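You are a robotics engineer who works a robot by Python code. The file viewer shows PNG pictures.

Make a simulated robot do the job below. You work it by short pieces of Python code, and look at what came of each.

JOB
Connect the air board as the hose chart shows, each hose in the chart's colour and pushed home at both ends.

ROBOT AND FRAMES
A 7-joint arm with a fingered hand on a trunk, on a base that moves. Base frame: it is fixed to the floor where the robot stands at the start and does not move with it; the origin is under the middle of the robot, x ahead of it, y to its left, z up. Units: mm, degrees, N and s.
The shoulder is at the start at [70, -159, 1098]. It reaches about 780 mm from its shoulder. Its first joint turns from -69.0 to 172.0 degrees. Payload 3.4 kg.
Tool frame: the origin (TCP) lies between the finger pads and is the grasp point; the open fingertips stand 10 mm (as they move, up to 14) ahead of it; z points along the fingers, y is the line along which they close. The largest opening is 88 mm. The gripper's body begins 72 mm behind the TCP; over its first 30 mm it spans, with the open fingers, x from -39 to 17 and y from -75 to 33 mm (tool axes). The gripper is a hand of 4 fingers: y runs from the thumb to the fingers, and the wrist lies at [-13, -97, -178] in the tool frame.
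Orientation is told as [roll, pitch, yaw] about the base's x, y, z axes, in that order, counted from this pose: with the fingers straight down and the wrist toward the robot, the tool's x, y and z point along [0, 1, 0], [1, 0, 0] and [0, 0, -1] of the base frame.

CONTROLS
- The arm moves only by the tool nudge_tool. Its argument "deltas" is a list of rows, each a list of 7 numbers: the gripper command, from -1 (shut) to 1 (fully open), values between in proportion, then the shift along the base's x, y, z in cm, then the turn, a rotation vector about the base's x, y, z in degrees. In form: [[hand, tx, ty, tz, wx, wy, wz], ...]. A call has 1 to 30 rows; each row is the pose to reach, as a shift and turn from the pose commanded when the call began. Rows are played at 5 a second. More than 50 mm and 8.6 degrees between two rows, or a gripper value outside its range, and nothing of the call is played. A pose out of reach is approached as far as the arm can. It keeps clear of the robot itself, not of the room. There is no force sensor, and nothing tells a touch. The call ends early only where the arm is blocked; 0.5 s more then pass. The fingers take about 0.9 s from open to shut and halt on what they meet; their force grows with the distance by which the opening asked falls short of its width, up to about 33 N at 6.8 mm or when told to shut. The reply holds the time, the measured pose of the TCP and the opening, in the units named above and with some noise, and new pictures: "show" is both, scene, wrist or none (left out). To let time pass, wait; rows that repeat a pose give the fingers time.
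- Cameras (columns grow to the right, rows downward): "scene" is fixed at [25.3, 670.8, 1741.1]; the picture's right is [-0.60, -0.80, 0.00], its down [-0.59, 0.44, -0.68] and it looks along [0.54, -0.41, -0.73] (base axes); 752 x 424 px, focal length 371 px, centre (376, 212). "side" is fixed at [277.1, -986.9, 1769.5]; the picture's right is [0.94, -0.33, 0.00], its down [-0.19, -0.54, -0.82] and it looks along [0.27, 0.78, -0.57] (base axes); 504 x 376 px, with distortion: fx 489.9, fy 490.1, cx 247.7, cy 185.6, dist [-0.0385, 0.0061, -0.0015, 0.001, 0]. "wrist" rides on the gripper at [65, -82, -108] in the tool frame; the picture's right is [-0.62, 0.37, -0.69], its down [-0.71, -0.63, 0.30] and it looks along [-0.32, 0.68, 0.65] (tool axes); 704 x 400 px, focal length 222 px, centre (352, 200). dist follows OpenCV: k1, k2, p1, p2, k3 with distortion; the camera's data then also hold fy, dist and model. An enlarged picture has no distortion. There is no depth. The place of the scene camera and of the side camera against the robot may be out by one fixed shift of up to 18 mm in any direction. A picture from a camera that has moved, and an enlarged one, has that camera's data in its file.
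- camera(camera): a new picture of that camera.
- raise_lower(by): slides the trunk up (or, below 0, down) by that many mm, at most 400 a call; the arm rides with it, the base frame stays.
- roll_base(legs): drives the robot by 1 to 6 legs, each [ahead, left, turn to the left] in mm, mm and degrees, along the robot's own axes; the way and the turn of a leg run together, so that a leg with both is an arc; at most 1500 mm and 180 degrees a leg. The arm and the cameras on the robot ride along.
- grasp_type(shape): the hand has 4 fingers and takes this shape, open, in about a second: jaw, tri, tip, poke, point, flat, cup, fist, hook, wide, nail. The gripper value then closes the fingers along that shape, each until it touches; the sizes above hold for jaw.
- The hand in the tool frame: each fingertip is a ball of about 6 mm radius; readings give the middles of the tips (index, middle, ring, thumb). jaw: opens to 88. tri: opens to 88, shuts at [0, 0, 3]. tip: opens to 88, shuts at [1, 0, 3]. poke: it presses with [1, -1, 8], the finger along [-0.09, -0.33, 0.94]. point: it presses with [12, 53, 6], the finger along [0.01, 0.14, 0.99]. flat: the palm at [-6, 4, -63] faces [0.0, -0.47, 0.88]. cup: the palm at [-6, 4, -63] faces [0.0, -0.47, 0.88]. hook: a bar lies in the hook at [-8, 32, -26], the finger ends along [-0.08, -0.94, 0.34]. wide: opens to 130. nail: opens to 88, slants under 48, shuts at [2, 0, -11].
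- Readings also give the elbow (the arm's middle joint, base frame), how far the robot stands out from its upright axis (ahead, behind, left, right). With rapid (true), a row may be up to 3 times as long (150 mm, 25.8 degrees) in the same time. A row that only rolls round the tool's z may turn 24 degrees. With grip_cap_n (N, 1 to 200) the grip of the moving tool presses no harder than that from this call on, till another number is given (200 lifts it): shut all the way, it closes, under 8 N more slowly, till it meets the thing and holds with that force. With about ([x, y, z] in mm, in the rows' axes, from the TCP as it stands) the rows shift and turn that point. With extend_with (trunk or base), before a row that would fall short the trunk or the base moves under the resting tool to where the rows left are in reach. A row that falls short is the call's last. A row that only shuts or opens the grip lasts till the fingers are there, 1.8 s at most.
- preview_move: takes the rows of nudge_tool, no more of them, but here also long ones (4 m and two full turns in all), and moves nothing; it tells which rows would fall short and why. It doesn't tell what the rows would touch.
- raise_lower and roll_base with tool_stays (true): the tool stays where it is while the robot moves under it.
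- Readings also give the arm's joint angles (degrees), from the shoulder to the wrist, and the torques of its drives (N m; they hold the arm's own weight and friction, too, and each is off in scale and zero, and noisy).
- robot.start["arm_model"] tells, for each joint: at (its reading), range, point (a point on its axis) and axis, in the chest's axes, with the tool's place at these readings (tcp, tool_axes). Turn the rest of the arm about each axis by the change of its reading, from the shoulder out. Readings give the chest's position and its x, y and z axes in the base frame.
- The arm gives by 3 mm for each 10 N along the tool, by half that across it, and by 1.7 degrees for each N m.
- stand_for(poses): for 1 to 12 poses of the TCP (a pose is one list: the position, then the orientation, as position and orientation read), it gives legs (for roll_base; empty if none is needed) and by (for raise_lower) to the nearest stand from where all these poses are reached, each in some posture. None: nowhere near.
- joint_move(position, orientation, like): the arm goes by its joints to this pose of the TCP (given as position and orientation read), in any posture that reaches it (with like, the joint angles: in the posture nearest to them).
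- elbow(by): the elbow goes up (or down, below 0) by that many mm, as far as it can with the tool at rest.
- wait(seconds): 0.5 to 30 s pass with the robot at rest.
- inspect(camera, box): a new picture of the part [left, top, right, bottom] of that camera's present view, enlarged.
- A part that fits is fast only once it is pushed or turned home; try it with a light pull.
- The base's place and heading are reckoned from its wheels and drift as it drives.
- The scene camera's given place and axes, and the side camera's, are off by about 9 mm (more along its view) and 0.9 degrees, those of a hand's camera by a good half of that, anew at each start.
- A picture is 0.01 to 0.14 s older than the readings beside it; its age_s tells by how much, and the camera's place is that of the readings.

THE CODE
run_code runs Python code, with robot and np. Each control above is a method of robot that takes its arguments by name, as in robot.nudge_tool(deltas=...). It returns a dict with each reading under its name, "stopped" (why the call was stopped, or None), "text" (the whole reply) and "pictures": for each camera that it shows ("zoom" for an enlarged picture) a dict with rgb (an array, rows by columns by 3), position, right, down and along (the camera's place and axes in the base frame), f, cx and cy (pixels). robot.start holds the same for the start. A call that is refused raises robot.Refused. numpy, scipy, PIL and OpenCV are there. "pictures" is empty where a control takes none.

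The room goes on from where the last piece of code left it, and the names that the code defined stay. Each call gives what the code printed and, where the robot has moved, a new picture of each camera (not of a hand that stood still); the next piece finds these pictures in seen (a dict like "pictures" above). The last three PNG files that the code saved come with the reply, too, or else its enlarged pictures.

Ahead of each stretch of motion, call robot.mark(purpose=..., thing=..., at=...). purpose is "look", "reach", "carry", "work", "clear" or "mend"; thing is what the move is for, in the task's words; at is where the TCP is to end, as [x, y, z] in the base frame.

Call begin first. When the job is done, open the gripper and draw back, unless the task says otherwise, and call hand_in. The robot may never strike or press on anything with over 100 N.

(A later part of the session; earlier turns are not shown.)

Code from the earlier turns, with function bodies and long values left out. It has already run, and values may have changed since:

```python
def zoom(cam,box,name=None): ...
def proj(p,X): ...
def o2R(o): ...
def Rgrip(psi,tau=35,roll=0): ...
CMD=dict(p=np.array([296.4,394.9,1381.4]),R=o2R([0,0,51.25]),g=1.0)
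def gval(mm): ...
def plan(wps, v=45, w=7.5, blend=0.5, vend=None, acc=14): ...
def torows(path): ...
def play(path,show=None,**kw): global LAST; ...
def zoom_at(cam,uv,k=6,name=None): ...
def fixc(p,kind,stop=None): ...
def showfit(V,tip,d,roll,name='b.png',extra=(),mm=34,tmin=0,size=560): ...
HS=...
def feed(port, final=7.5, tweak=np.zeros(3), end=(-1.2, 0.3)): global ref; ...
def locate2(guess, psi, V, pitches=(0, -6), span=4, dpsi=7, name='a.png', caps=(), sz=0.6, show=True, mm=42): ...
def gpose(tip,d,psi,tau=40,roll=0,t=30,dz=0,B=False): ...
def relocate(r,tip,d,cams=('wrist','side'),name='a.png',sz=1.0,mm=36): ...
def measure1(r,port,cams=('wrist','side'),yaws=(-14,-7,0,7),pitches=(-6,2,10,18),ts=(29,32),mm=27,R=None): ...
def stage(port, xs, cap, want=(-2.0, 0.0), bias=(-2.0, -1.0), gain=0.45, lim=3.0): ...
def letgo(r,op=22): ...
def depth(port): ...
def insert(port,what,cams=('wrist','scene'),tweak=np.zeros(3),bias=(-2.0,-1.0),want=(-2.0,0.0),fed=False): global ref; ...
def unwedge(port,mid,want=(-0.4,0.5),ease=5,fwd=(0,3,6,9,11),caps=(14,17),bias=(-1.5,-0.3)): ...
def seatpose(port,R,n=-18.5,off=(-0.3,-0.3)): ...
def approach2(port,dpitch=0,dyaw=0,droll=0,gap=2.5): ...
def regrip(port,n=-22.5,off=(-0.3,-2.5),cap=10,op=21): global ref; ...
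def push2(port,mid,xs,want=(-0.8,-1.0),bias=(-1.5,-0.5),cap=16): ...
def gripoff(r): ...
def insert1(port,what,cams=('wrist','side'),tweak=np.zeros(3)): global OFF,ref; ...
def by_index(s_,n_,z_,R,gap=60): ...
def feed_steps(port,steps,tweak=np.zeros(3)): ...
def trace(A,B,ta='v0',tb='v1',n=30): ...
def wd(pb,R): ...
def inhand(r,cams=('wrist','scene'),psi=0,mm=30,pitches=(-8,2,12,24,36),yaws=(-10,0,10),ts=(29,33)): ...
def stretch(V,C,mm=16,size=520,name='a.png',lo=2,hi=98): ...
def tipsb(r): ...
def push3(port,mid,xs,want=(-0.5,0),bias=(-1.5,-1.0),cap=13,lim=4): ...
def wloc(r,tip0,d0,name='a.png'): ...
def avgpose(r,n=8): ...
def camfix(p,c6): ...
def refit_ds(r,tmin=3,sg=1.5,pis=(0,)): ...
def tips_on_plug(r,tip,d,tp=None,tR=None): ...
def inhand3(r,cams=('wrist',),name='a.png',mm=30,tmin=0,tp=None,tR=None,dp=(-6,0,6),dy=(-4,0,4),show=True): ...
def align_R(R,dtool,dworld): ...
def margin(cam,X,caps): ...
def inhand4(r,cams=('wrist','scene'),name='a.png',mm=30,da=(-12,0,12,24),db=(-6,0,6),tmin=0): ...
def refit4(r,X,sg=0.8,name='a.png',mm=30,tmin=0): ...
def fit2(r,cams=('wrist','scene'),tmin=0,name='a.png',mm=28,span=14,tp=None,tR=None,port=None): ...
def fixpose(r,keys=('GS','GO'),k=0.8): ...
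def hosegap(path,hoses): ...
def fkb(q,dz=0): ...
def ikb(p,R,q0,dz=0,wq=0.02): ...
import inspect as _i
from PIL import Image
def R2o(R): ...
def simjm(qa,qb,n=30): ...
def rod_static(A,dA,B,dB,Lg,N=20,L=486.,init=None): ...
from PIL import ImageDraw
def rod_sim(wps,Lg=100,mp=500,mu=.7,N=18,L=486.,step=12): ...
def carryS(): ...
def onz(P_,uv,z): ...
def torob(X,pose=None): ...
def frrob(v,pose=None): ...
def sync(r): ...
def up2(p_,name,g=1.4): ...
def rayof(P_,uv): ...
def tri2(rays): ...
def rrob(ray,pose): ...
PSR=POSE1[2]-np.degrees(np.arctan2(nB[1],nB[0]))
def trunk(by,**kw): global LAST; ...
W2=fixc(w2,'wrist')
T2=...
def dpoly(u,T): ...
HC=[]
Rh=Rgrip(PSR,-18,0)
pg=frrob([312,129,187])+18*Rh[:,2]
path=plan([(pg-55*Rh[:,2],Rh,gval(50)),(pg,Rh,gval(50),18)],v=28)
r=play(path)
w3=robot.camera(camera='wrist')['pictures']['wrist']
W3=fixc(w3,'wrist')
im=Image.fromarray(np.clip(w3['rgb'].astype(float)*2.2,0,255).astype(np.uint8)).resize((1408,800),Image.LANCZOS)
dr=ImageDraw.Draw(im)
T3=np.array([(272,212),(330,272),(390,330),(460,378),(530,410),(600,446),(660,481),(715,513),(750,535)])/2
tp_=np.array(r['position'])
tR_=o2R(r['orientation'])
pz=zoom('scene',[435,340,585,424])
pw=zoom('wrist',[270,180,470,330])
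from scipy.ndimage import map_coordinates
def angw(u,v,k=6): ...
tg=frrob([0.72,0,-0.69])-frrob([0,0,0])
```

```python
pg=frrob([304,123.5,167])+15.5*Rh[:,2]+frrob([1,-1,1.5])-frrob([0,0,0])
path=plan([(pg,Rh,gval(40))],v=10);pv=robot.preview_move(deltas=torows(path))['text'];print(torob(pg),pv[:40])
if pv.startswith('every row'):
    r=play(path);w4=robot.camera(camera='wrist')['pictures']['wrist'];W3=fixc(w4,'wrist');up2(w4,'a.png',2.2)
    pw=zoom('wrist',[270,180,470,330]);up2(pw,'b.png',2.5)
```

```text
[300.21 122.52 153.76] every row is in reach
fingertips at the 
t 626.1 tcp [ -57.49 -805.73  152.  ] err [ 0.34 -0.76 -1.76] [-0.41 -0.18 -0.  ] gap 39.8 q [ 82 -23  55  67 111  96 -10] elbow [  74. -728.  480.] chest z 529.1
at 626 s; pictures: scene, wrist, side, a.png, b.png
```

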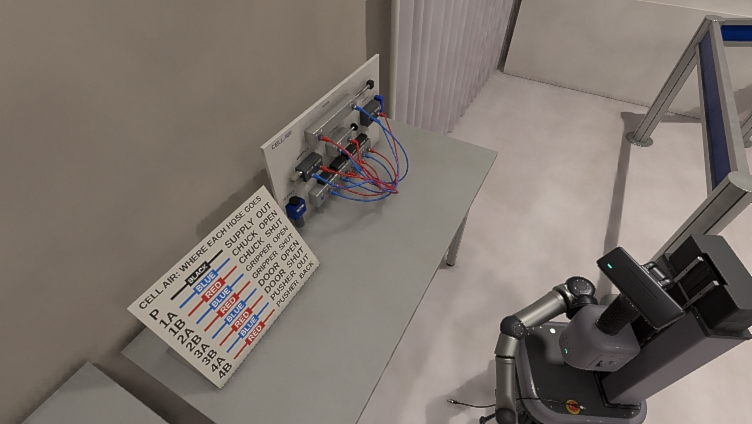

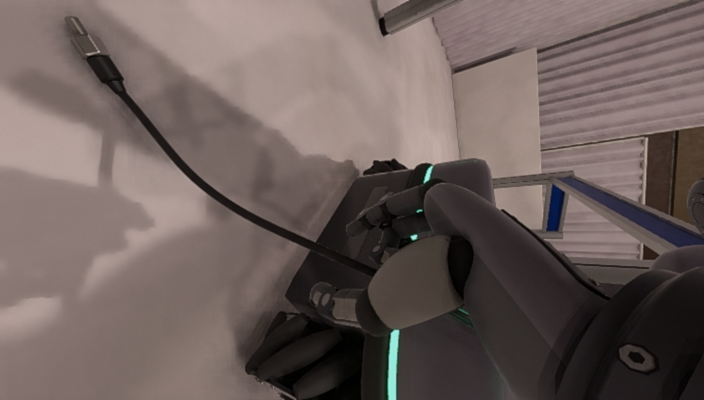

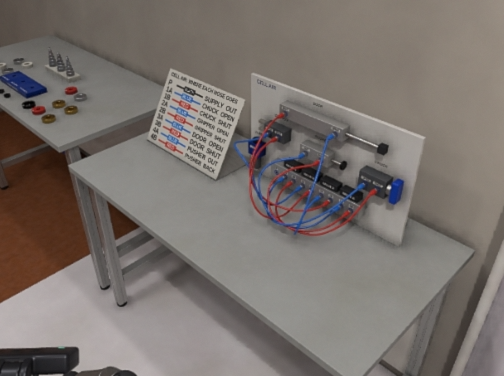

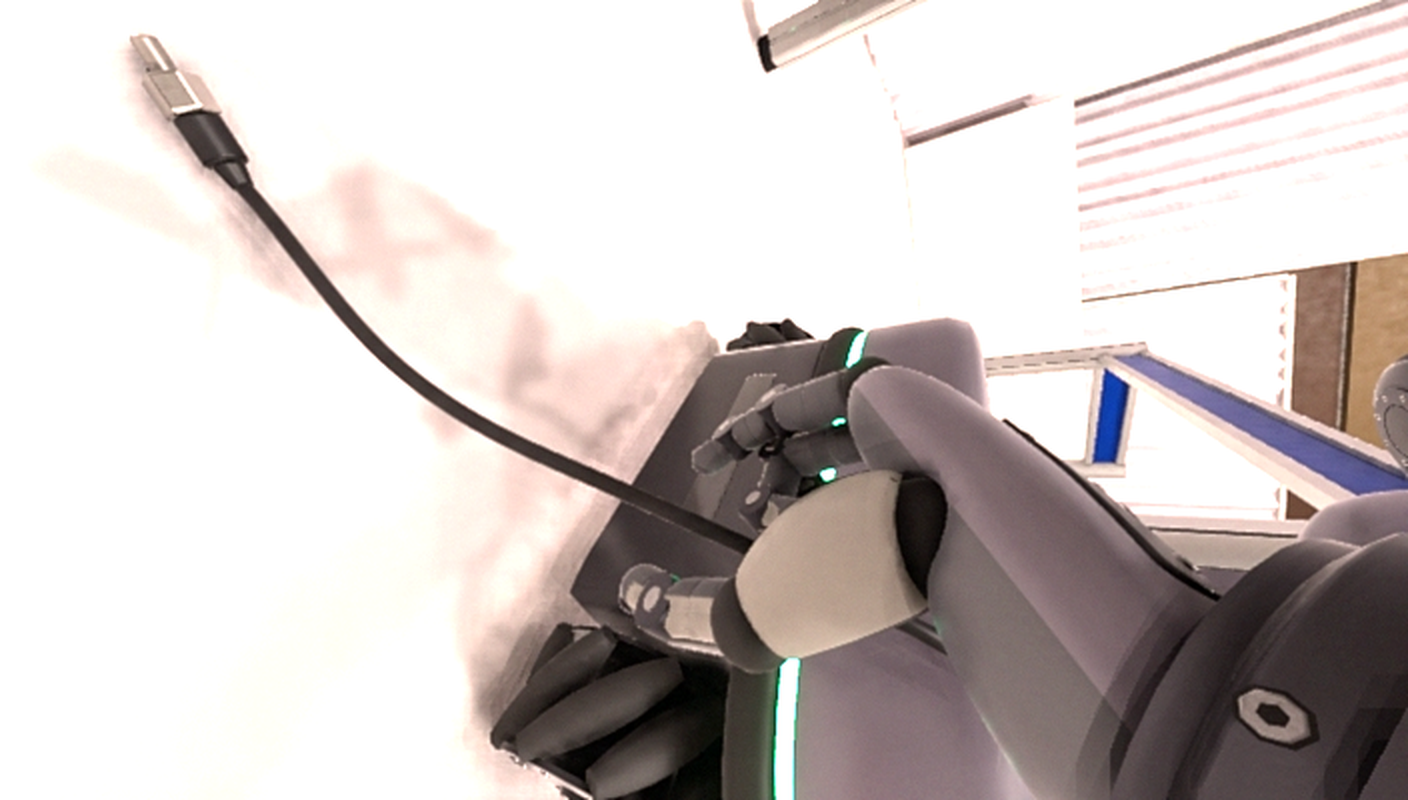

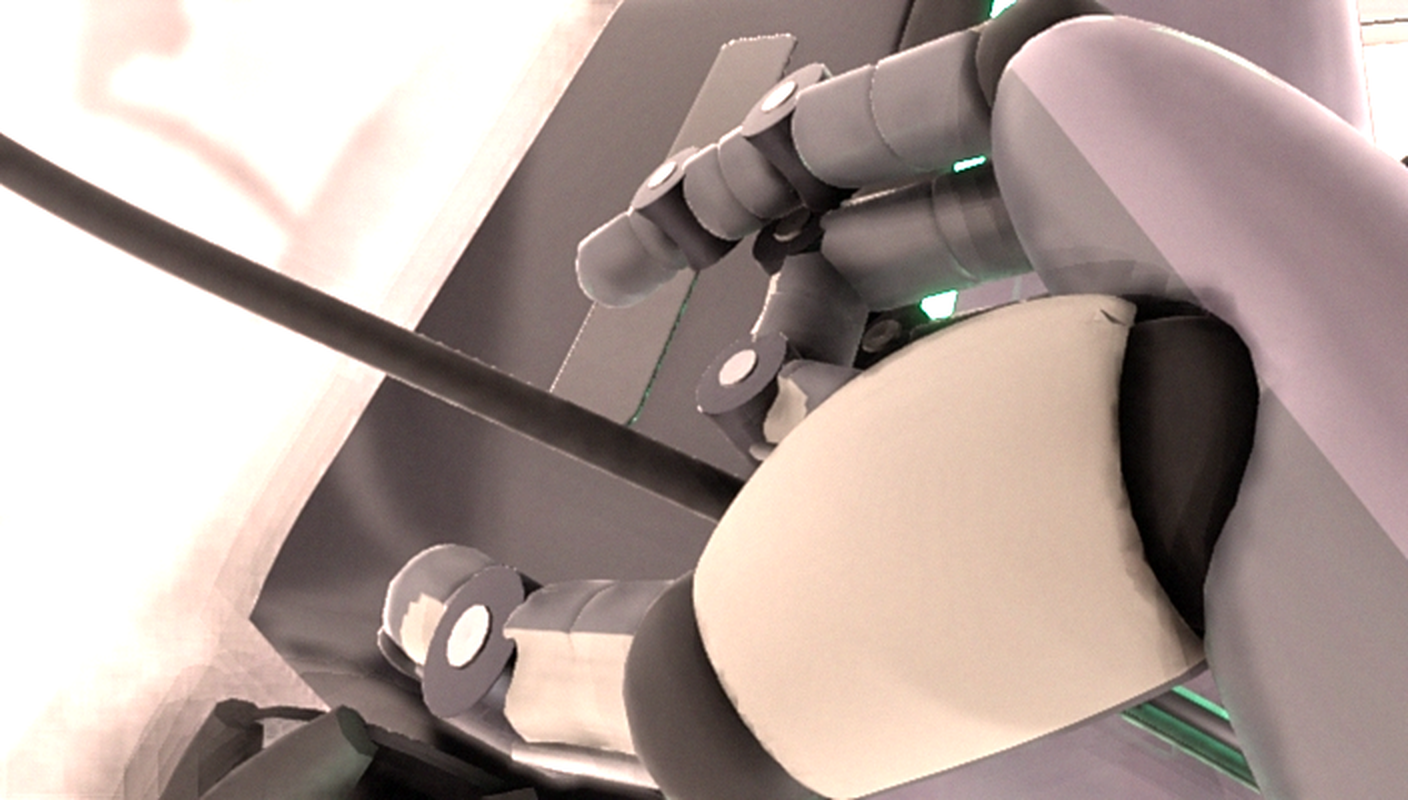

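```python
T4=np.array([(250,192),(310,270),(380,350),(450,406),(520,446),(590,476),(650,503),(700,524),(742,542)])/2
tp_=np.array(r['position']);tR_=o2R(r['orientation'])
for i in range(0,8):
    u=T4[i]*.7+T4[i+1]*.3;a,o_,d_=angw(u,T4[i+1]);print(i,u,'ang %.4f'%a,np.round(torob(o_+d_*6/a)),np.round(tR_.T@(o_+d_*6/a-tp_)),np.round(tR_.T@(o_+d_*5.8/a-tp_)))
print(r['fingertips'],[ (n_,c_,r_) for n_,c_,r_ in HS])
pz=zoom('scene',[435,340,585,424]);up2(pz,'a.png',1.7)
```

```text
0 [134.  107.7] ang 0.0229 [432.  90.  -3.] [175.  31. 106.] [171.  27.  98.]
1 [165.5 147. ] ang 0.0268 [399. 106.  30.] [132.  15.  85.] [130.  12.  79.]
2 [200.5 183.4] ang 0.0306 [369. 118.  58.] [95.  3. 67.] [94.  1. 61.]
3 [235.5 209. ] ang 0.0335 [346. 122.  82.] [66. -0. 52.] [66. -3. 47.]
4 [270.5 227.5] ang 0.0363 [328. 123. 106.] [42. -1. 35.] [43. -4. 30.]
5 [304.   242.05] ang 0.0385 [314. 124. 128.] [22. -2. 18.] [23. -4. 14.]
6 [332.5  254.65] ang 0.0374 [297. 120. 140.] [ 1.  3. 12.] [3. 0. 8.]
7 [356.3 264.7] ang 0.0379 [287. 120. 156.] [-12.   3.   0.] [-10.   0.  -4.]
[[0.6, 26.1, 2.4], [-6.9, -3.0, -39.9], [-20.5, -6.5, -46.0], [0.2, -25.5, 1.8]] [('cam', array([  72.03,  -95.92, -126.24]), 17), ('wrist', [-13, -97, -178], 40), ('w2', [-13, -70, -142], 38), ('palm', [-10, -35, -100], 27), ('palm2', [-10, 0, -80], 27), ('kn1', [-8, 3, -32], 11), ('kn2', [-9, 20, -30], 10), ('kn3', [-9, 24, -48], 11), ('kn4', [-10, 27, -66], 12), ('kn5', [-24, 8, -35], 13), ('kn6', [-27, 22, -48], 12), ('th', [0, -33, -42], 12), ('th2', [0, -35, -75], 16), ('ix', [6, 24, -31], 9), ('ix2', [9.5, 25.7, -67], 11), ('camarm', [40, -90, -140], 14)]
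at 626 s; pictures: a.png
```

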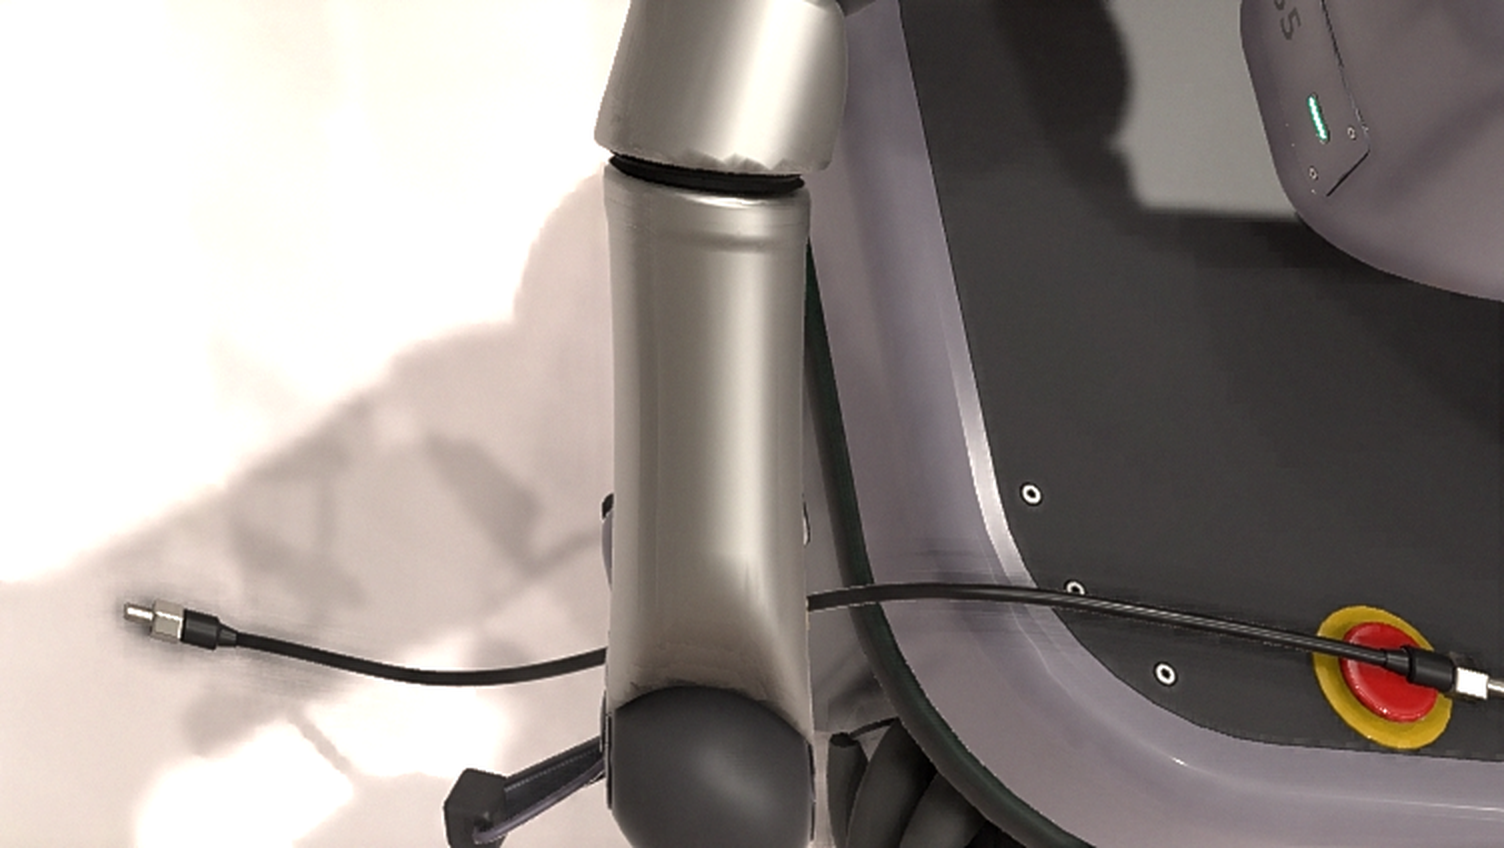

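```python
for tau_ in (-46,-40,-35):
    Rh2=Rgrip(PSR,tau_,0);pg=frrob([306,123.5,158])
    path=plan([(pg,Rh2,gval(40))],v=10,w=6);pv=robot.preview_move(deltas=torows(path))['text'];print(tau_,pv[:200])
    if pv.startswith('every row'): break
if pv.startswith('every row'):
    r=play(path);w4=robot.camera(camera='wrist')['pictures']['wrist'];W3=fixc(w4,'wrist');up2(w4,'a.png',2.2)
    pw=zoom('wrist',[270,180,470,330]);up2(pw,'b.png',2.5)
```

```text
-46 would fall short: row 5, 6, 7 (row 5: the arm would meet the robot's body; short by 3.0 mm and 8.0 degrees; the last pose is in reach with the trunk moved by -100.0 mm; with extend_with the robot look
-40 would fall short: row 5, 6 (row 5: the arm would meet the robot's body; short by 3.0 mm and 7.0 degrees; the last pose is in reach with the trunk moved by -100.0 mm; with extend_with the robot looks f
-35 every row is in reach
fingertips at the last pose, as now bent (base frame): [[115.0, -9.0, 154.0], [104.0, 24.0, 193.0], [97.0, 20.0, 206.0], [75.0, 24.0, 155.0]]
t 628.3 tcp [ -59.98 -801.5   157.9 ] err [ 1.19 -1.35 -0.1 ] [-0.44  0.1  -0.2 ] gap 40.2 q [ 70 -22  66  48 104 112 -27] elbow [  80. -742.  429.] chest z 526.0
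at 628 s; pictures: scene, wrist, side, a.png, b.png
```

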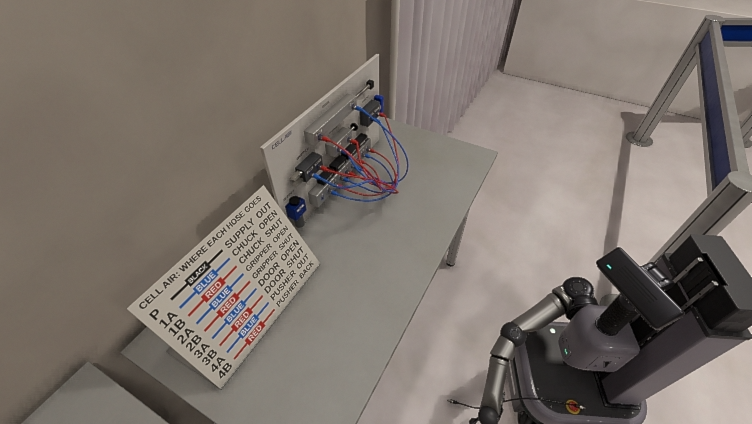

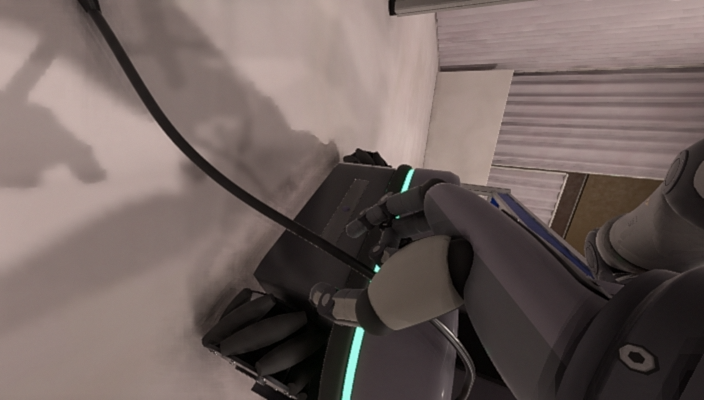

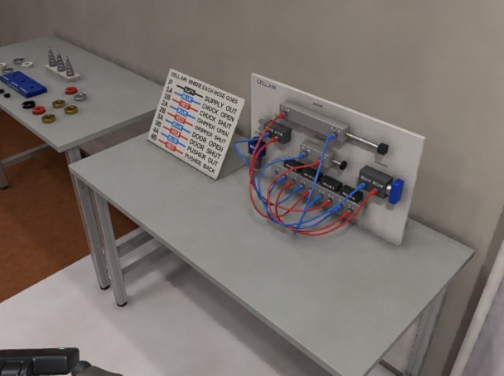

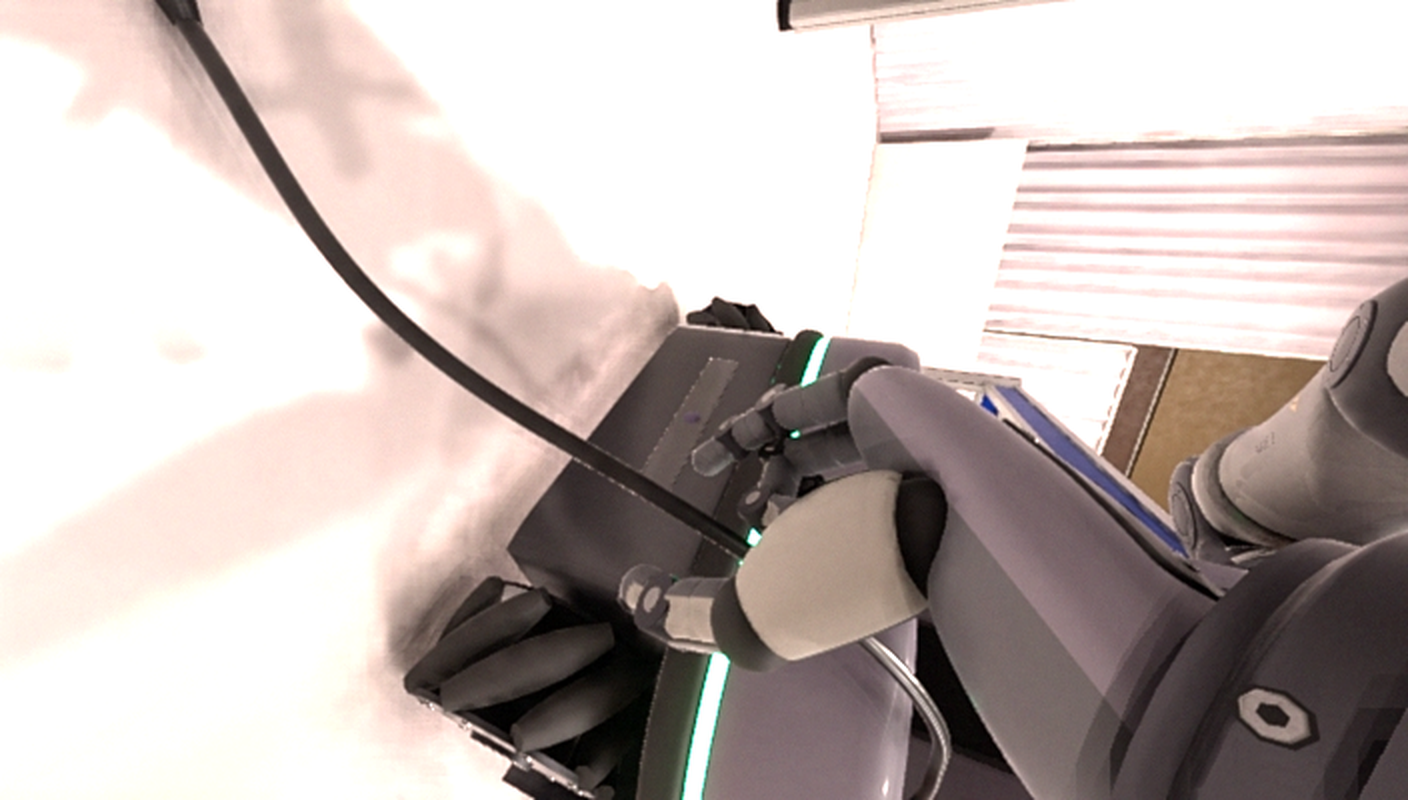

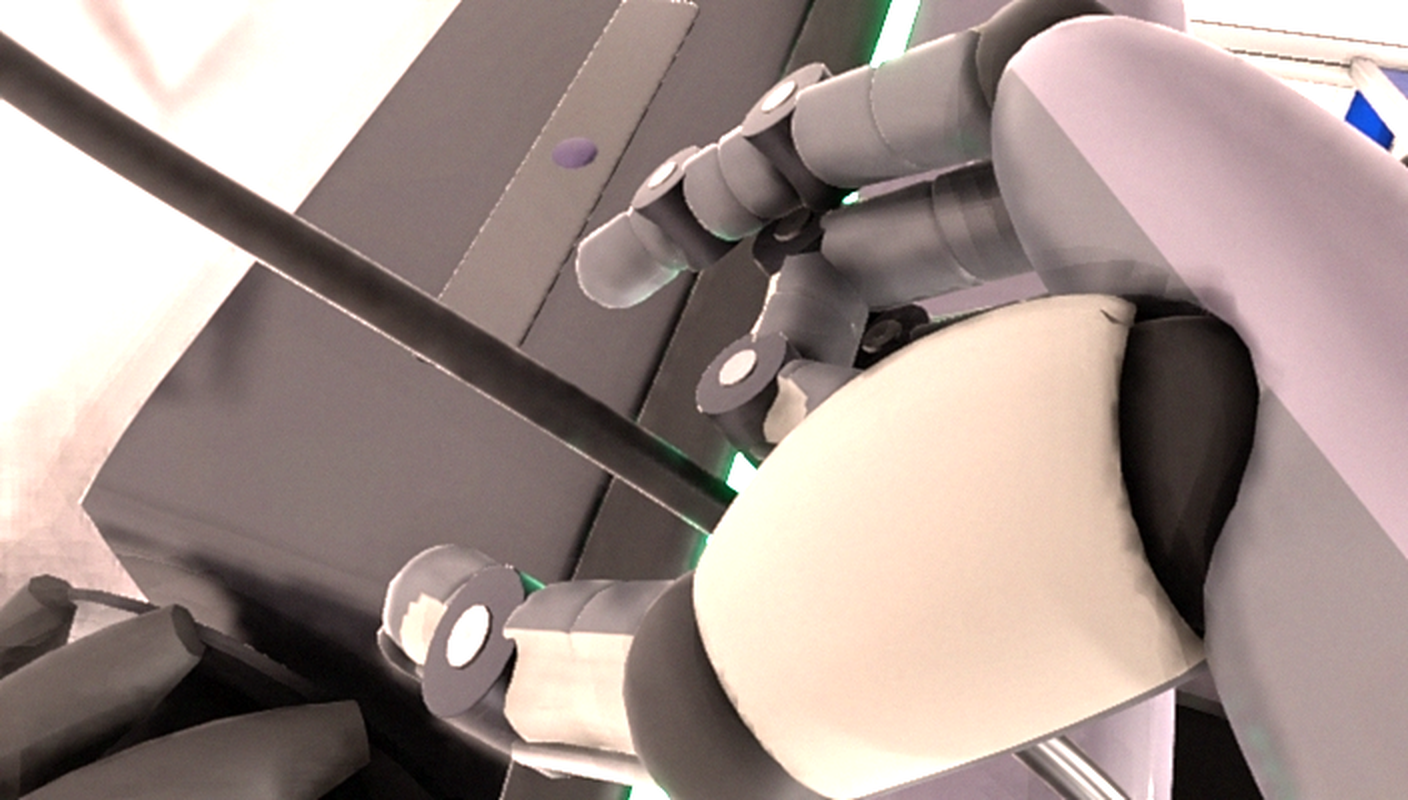

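```python
T4=np.array([(195,30),(250,125),(315,226),(385,310),(460,374),(535,423),(600,460),(660,497),(705,526),(742,550)])/2
tp_=np.array(r['position']);tR_=o2R(r['orientation'])
for i in range(1,9):
    u=T4[i]*.7+T4[i+1]*.3;a,o_,d_=angw(u,T4[i+1]);print(i,u,'ang %.4f'%a,np.round(torob(o_+d_*6/a)),np.round(tR_.T@(o_+d_*6/a-tp_)),np.round(tR_.T@(o_+d_*5.8/a-tp_)))
pz=zoom('scene',[435,340,585,424]);up2(pz,'a.png',1.7)
```

```text
1 [134.75  77.65] ang 0.0308 [412. 110.  33.] [160.  11.  39.] [157.   8.  34.]
2 [168.  125.6] ang 0.0352 [389. 123.  58.] [127.  -1.  32.] [125.  -3.  27.]
3 [203.75 164.6 ] ang 0.0383 [369. 128.  79.] [99. -6. 27.] [98. -8. 22.]
4 [241.25 194.35] ang 0.0412 [353. 130. 101.] [73. -8. 18.] [ 73. -10.  13.]
5 [277.25 217.05] ang 0.0434 [341. 131. 122.] [50. -8.  8.] [ 51. -11.   4.]
6 [309.   235.55] ang 0.0433 [328. 129. 140.] [30. -7.  1.] [31. -9. -3.]
7 [336.75 252.85] ang 0.0422 [315. 128. 156.] [10. -5. -4.] [12. -7. -8.]
8 [358.05 266.6 ] ang 0.0408 [305. 127. 169.] [-6. -4. -9.] [ -3.  -6. -12.]
at 628 s; pictures: a.png
```

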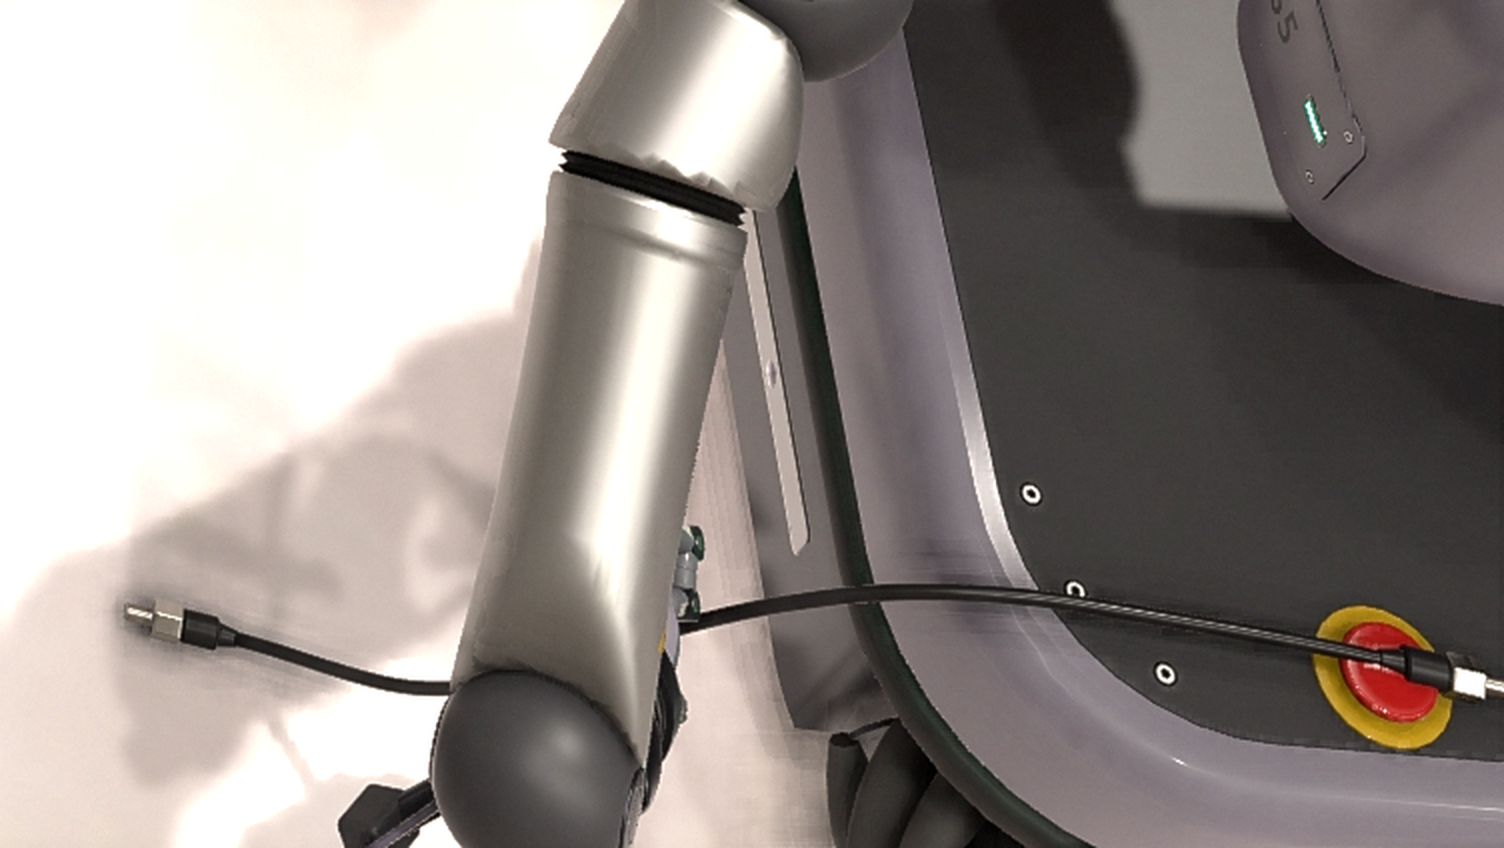

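```python
p_=CMD['p']+2.5*CMD['R'][:,2]-2*CMD['R'][:,1]
r=play([(p_,CMD['R'],gval(25)),(p_,CMD['R'],-1),(p_,CMD['R'],-1),(p_,CMD['R'],-1)],grip_cap_n=14);print(r['fingertips'],r['finger_gap'])
pw=zoom('wrist',[270,190,440,320]);up2(pw,'b.png',2.5)
```

```text
t 629.1 tcp [ -60.07 -801.45  157.4 ] err [2.31 0.83 1.45] [-0.36  0.03 -0.2 ] gap 27.1 q [ 70 -22  66  48 104 112 -27] elbow [  78. -739.  430.] chest z 526.0
[[0.6, 18.5, 2.6], [-6.9, -3.0, -39.9], [-20.5, -6.5, -46.0], [-0.2, -19.8, 2.0]] 27.1
at 629 s; pictures: scene, wrist, side, b.png
```

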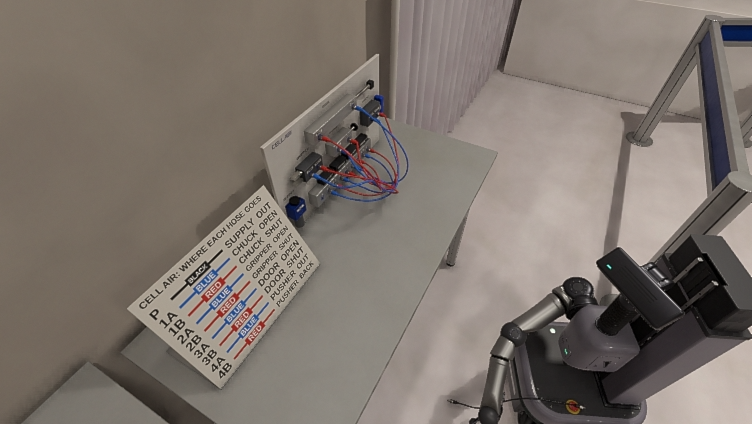

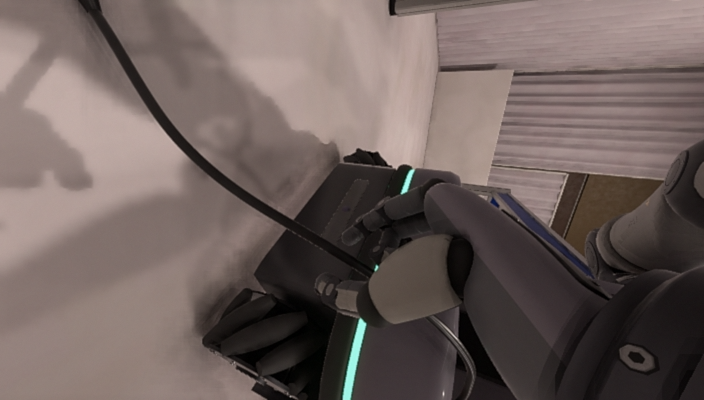

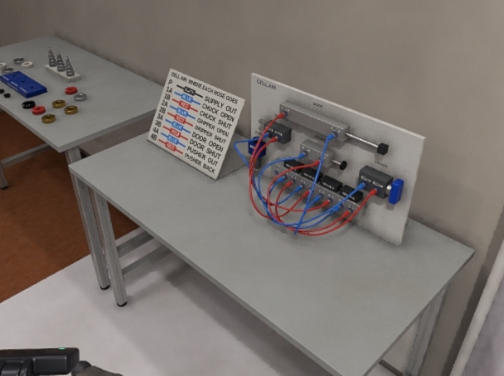

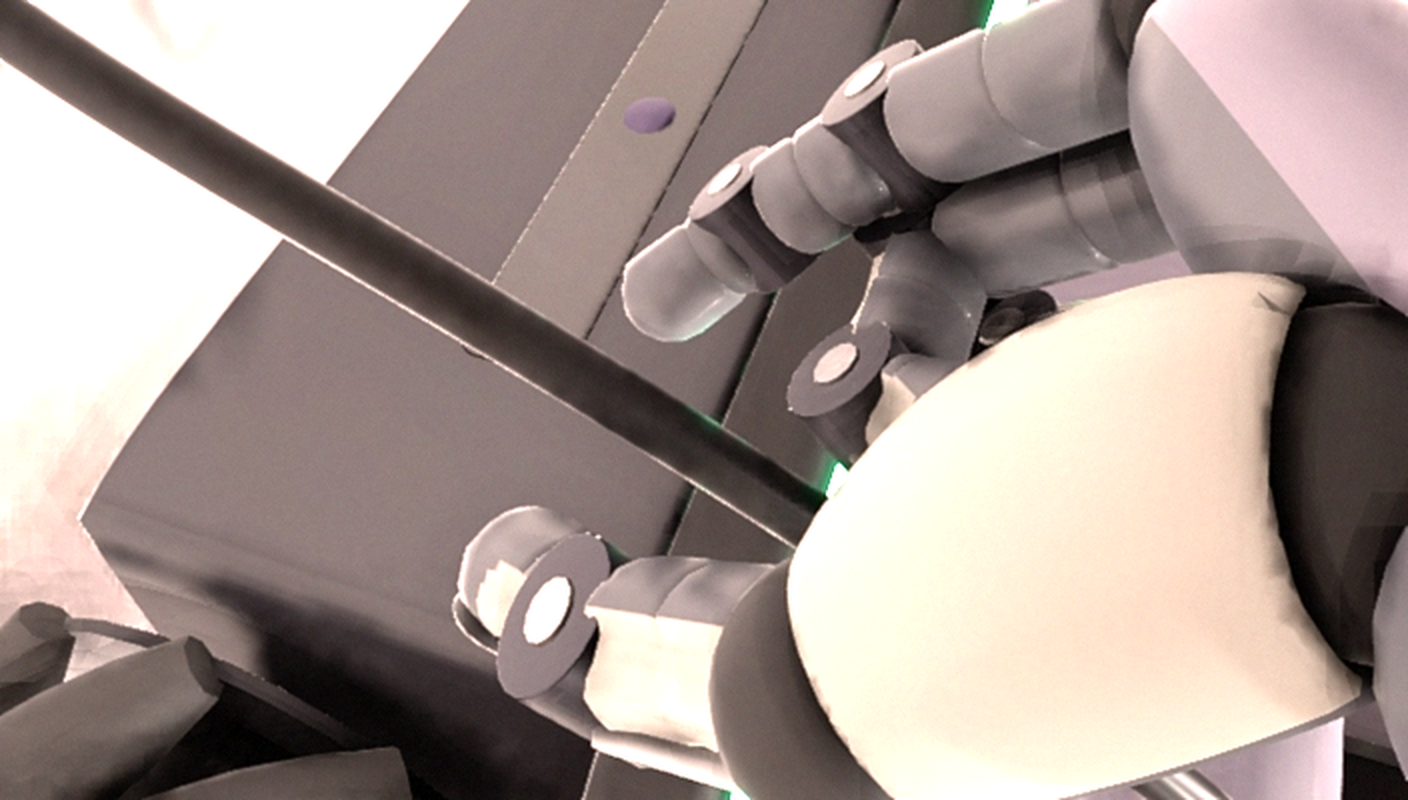

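```python
print(r['text'])
sync(r)
r=play([(CMD['p'],CMD['R'],-1)]*2,grip_cap_n=14);print(r['text'])
pw=zoom('wrist',[270,190,440,320]);up2(pw,'b.png',2.5)
```

```text
clock: 629.1
position: [95.9, 7.4, 157.4]
orientation: [-35.3, -0.2, -39.2]
finger_gap: 27.1
shape: tip
fingertips: [[0.6, 18.5, 2.6], [-6.9, -3.0, -39.9], [-20.5, -6.5, -46.0], [-0.2, -19.8, 2.0]]
joint angles: [70.0, -22.2, 66.3, 48.1, 104.4, 112.3, -27.1]
joint torques: [9.33, -2.67, 3.56, 0.51, 0.09, 0.42, -0.02]
elbow: [212.4, -89.1, 430.3]
out of reach, approached as far as the arm can: row 1 (row 1: the arm would meet the robot's body; short by 3.0 mm and 0.0 degrees)
joints allow a turn about the tool's z of: [0.0, -150.0]
trunk travel left (down, up): [-149.0, 691.0]
robot x, y, heading: [1.1, -306.9, 51.2]
stands out: [454.0, 256.0, 280.0, 251.0]
chest position: [1.2, -306.2, 526.0]
chest axes: [[0.6295, 0.777, -0.0006], [-0.777, 0.6295, 0.0], [0.0004, 0.0005, 1.0]]
t 631.0 tcp [ -60.07 -801.45  157.5 ] err [0.  0.  0.1] [0. 0. 0.] gap 0.4 q [ 70 -22  66  48 104 112 -27] elbow [  78. -739.  430.] chest z 526.0
clock: 631.0
position: [95.9, 7.4, 157.5]
orientation: [-35.3, -0.2, -39.2]
finger_gap: 0.4
shape: tip
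fingertips: [[2.7, -0.2, 2.4], [-7.1, -2.3, -42.6], [-21.1, -6.5, -48.6], [-1.2, -4.1, 3.0]]
joint angles: [70.1, -22.2, 66.3, 48.1, 104.4, 112.3, -27.1]
joint torques: [9.43, -2.72, 3.45, 0.22, 0.1, 0.43, -0.02]
elbow: [212.4, -89.1, 430.3]
joints allow a turn about the tool's z of: [0.0, -150.0]
trunk travel left (down, up): [-149.0, 691.0]
robot x, y, heading: [1.1, -306.9, 51.2]
stands out: [454.0, 256.0, 280.0, 251.0]
chest position: [1.2, -306.2, 526.0]
chest axes: [[0.6295, 0.777, -0.0006], [-0.777, 0.6295, 0.0], [0.0004, 0.0005, 1.0]]
at 631 s; pictures: scene, wrist, side, b.png
```

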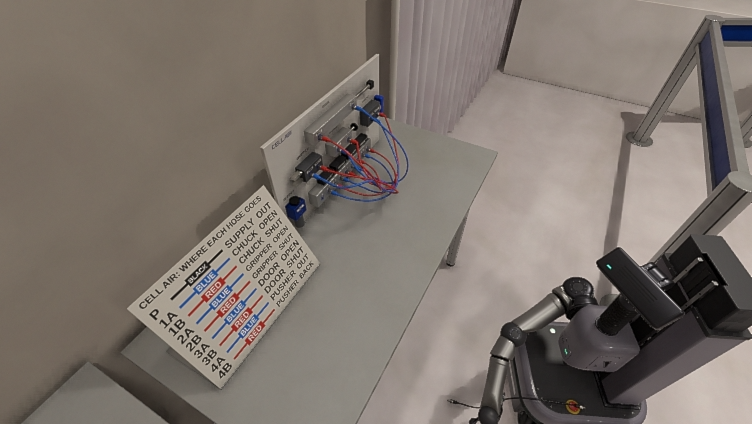

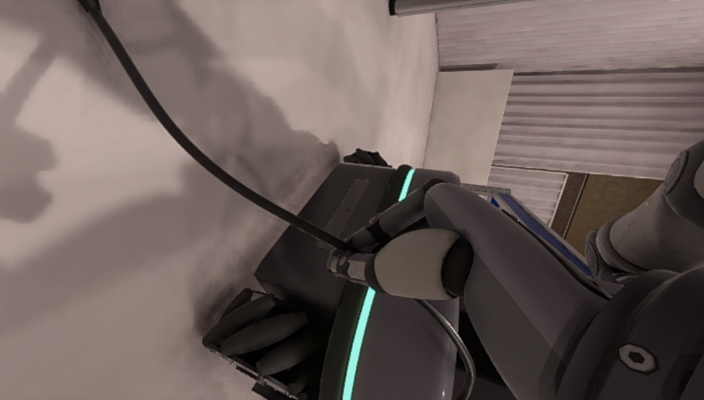

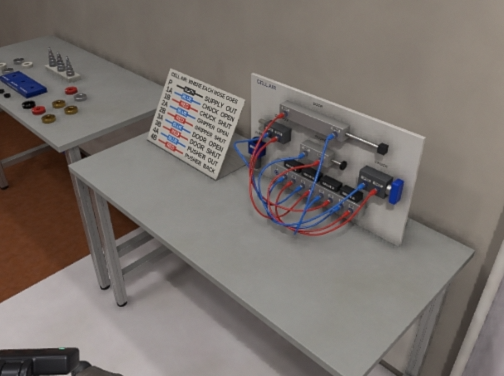

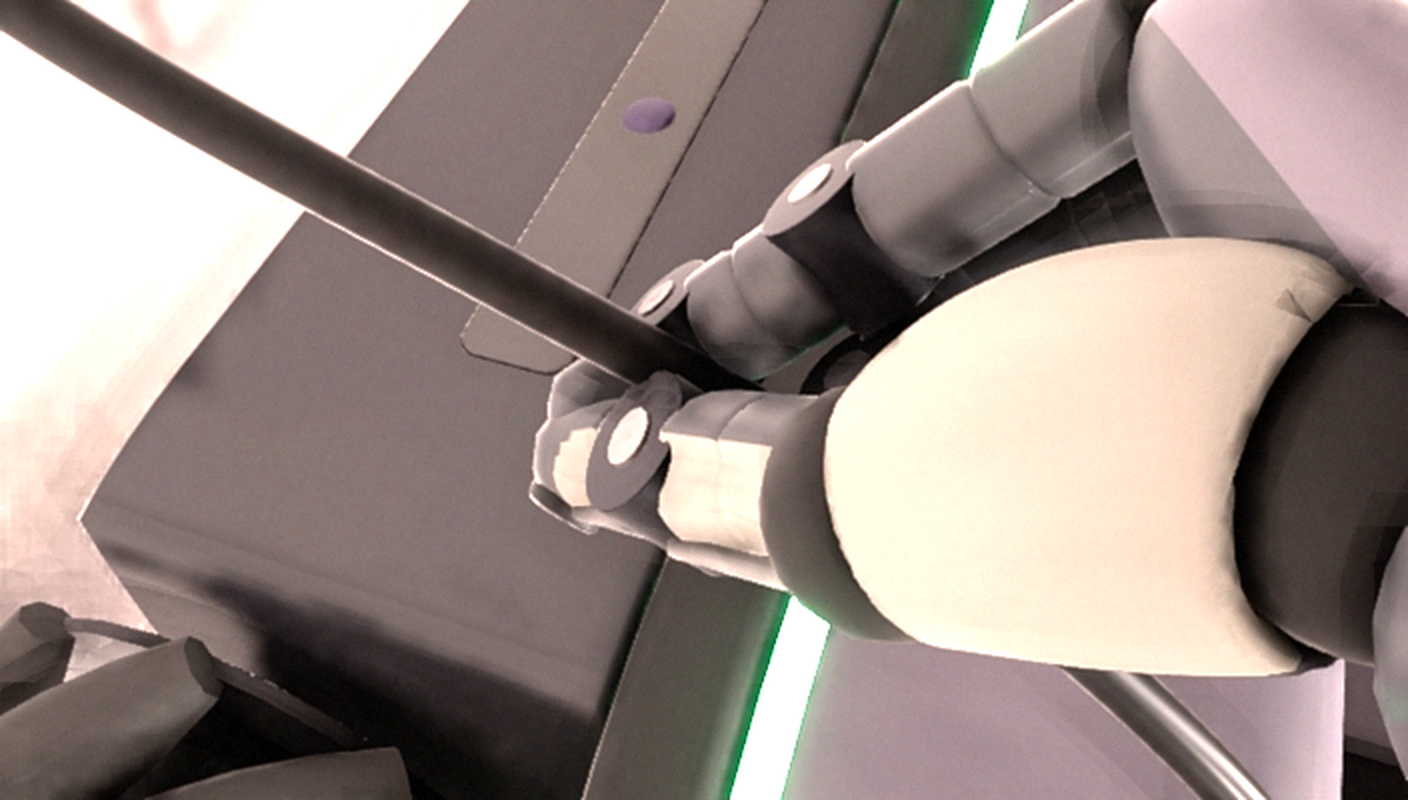

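```python
path=plan([(frrob([312,122,215]),Rgrip(PSR,-26,0),-1,18),(frrob([320,105,440]),Rgrip(PSR,-6,0),-1)],v=28,w=5);pv=robot.preview_move(deltas=torows(path))['text'];print(len(path),pv[:200])
if pv.startswith('every row'):
    r=play(path);print(r['fingertips'],torob(r['position']))
    pw=zoom('wrist',[270,190,440,320]);up2(pw,'b.png',2.5);pz=zoom('scene',[435,330,602,424]);up2(pz,'a.png',1.6)
```

```text
14 every row is in reach
fingertips at the last pose, as now bent (base frame): [[121.0, 10.0, 437.0], [115.0, 9.0, 482.0], [105.0, 0.0, 490.0], [116.0, 11.0, 436.0]]
t 634.3 tcp [ -50.53 -779.51  439.  ] err [-0.19  0.11 -1.  ] [-0.13 -0.16  0.2 ] gap 0.4 q [129 -11  74  88 134 110  -6] elbow [ 131. -734.  687.] chest z 526.4
[[2.7, -0.2, 2.4], [-7.2, -2.3, -48.3], [-20.9, -3.8, -55.3], [-1.2, -4.1, 3.0]] [320.18 105.12 439.  ]
at 635 s; pictures: scene, wrist, side, b.png, a.png
```

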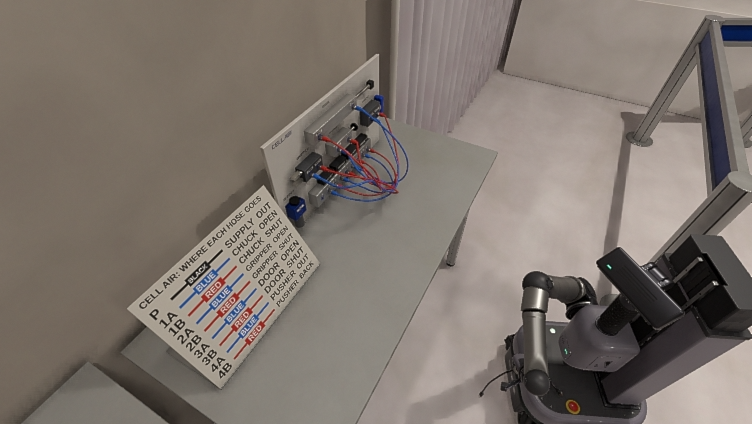

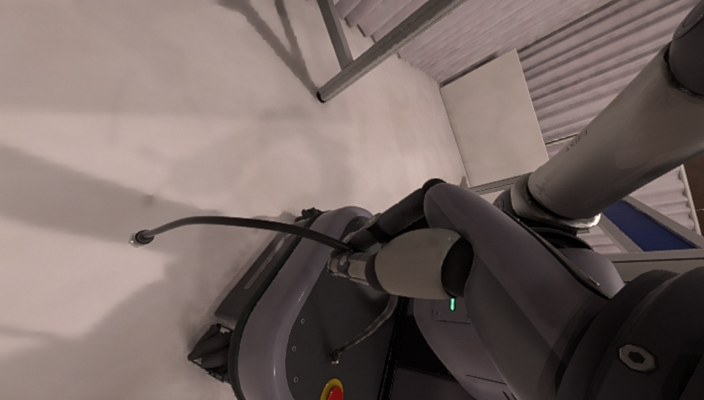

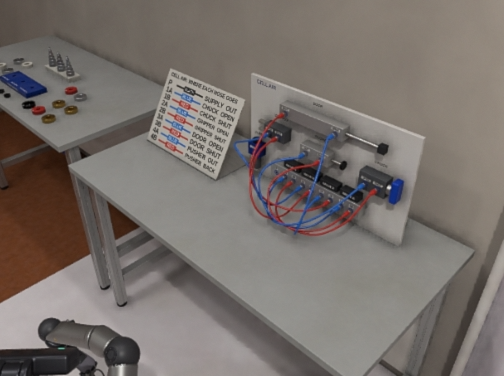

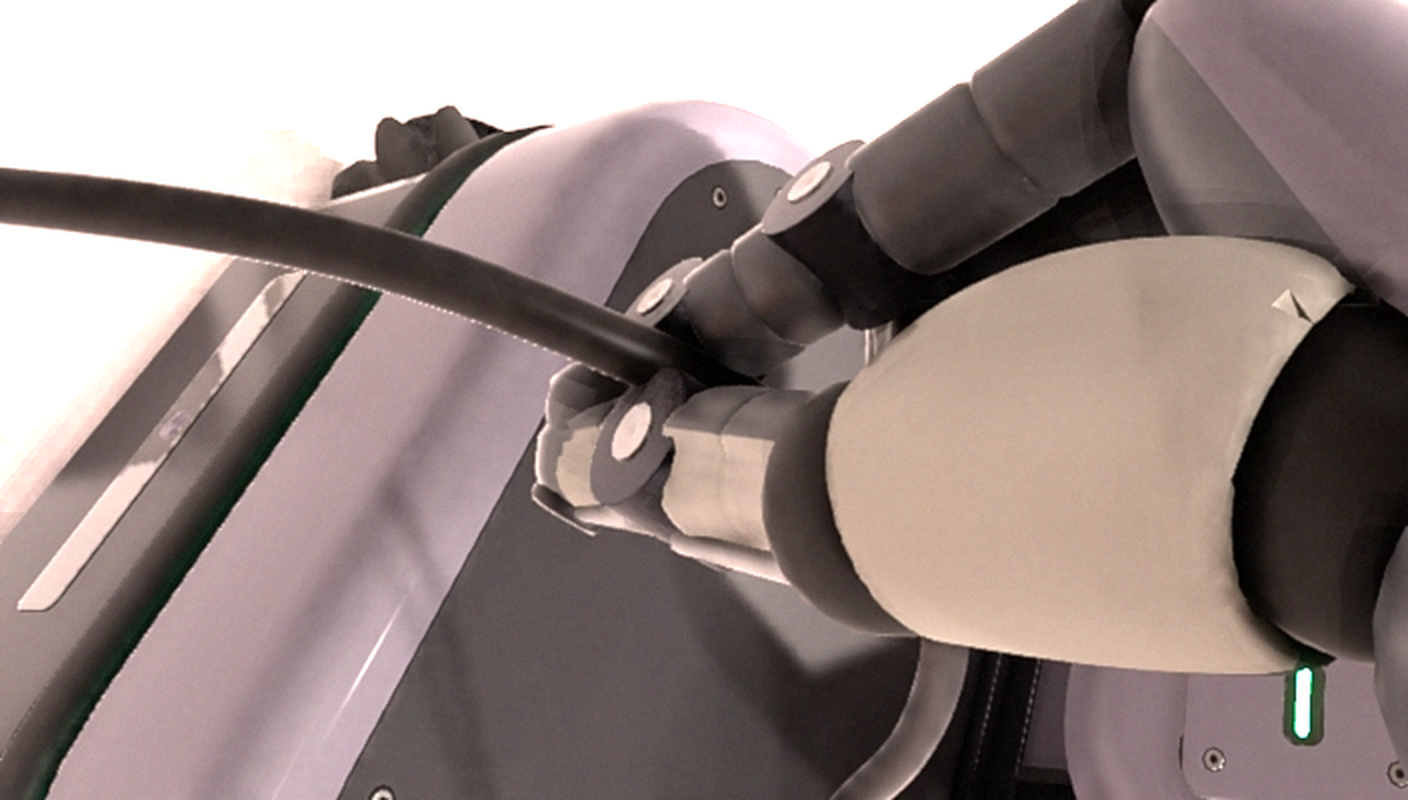

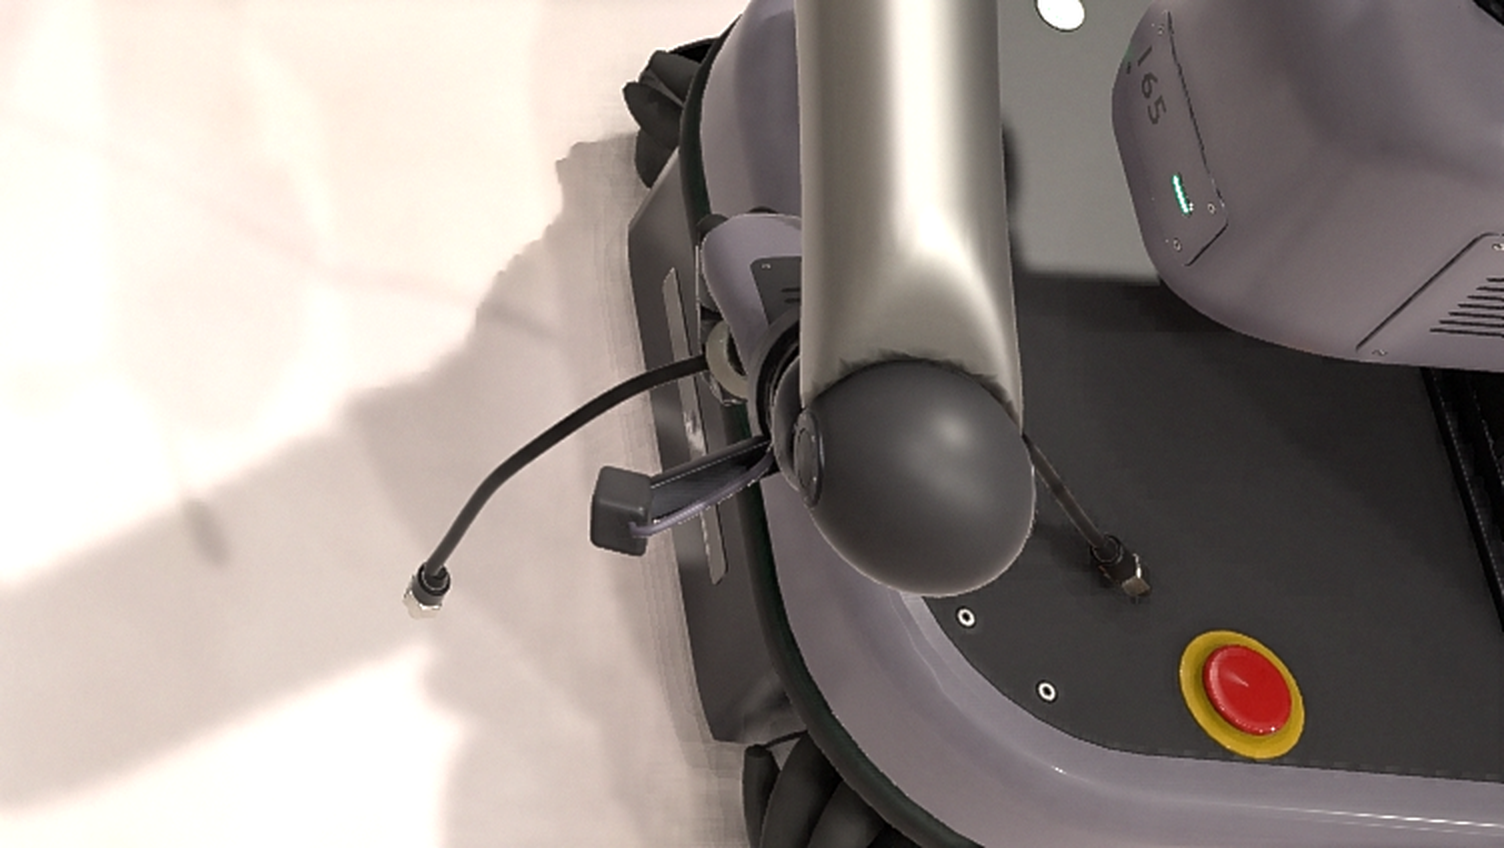

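```python
r=trunk(400);print(r['fingertips'])
pz=zoom('scene',[440,250,640,362]);up2(pz,'a.png',1.6)
```

```text
t 643.6 tcp rob [320.76 104.56 837.2 ] chest 921.7 [-549.0, 291.0] gap 0.4
[[2.7, -0.2, 2.4], [-7.2, -2.3, -48.3], [-20.9, -3.8, -55.3], [-1.2, -4.1, 3.0]]
at 644 s; pictures: scene, wrist, side, a.png
```

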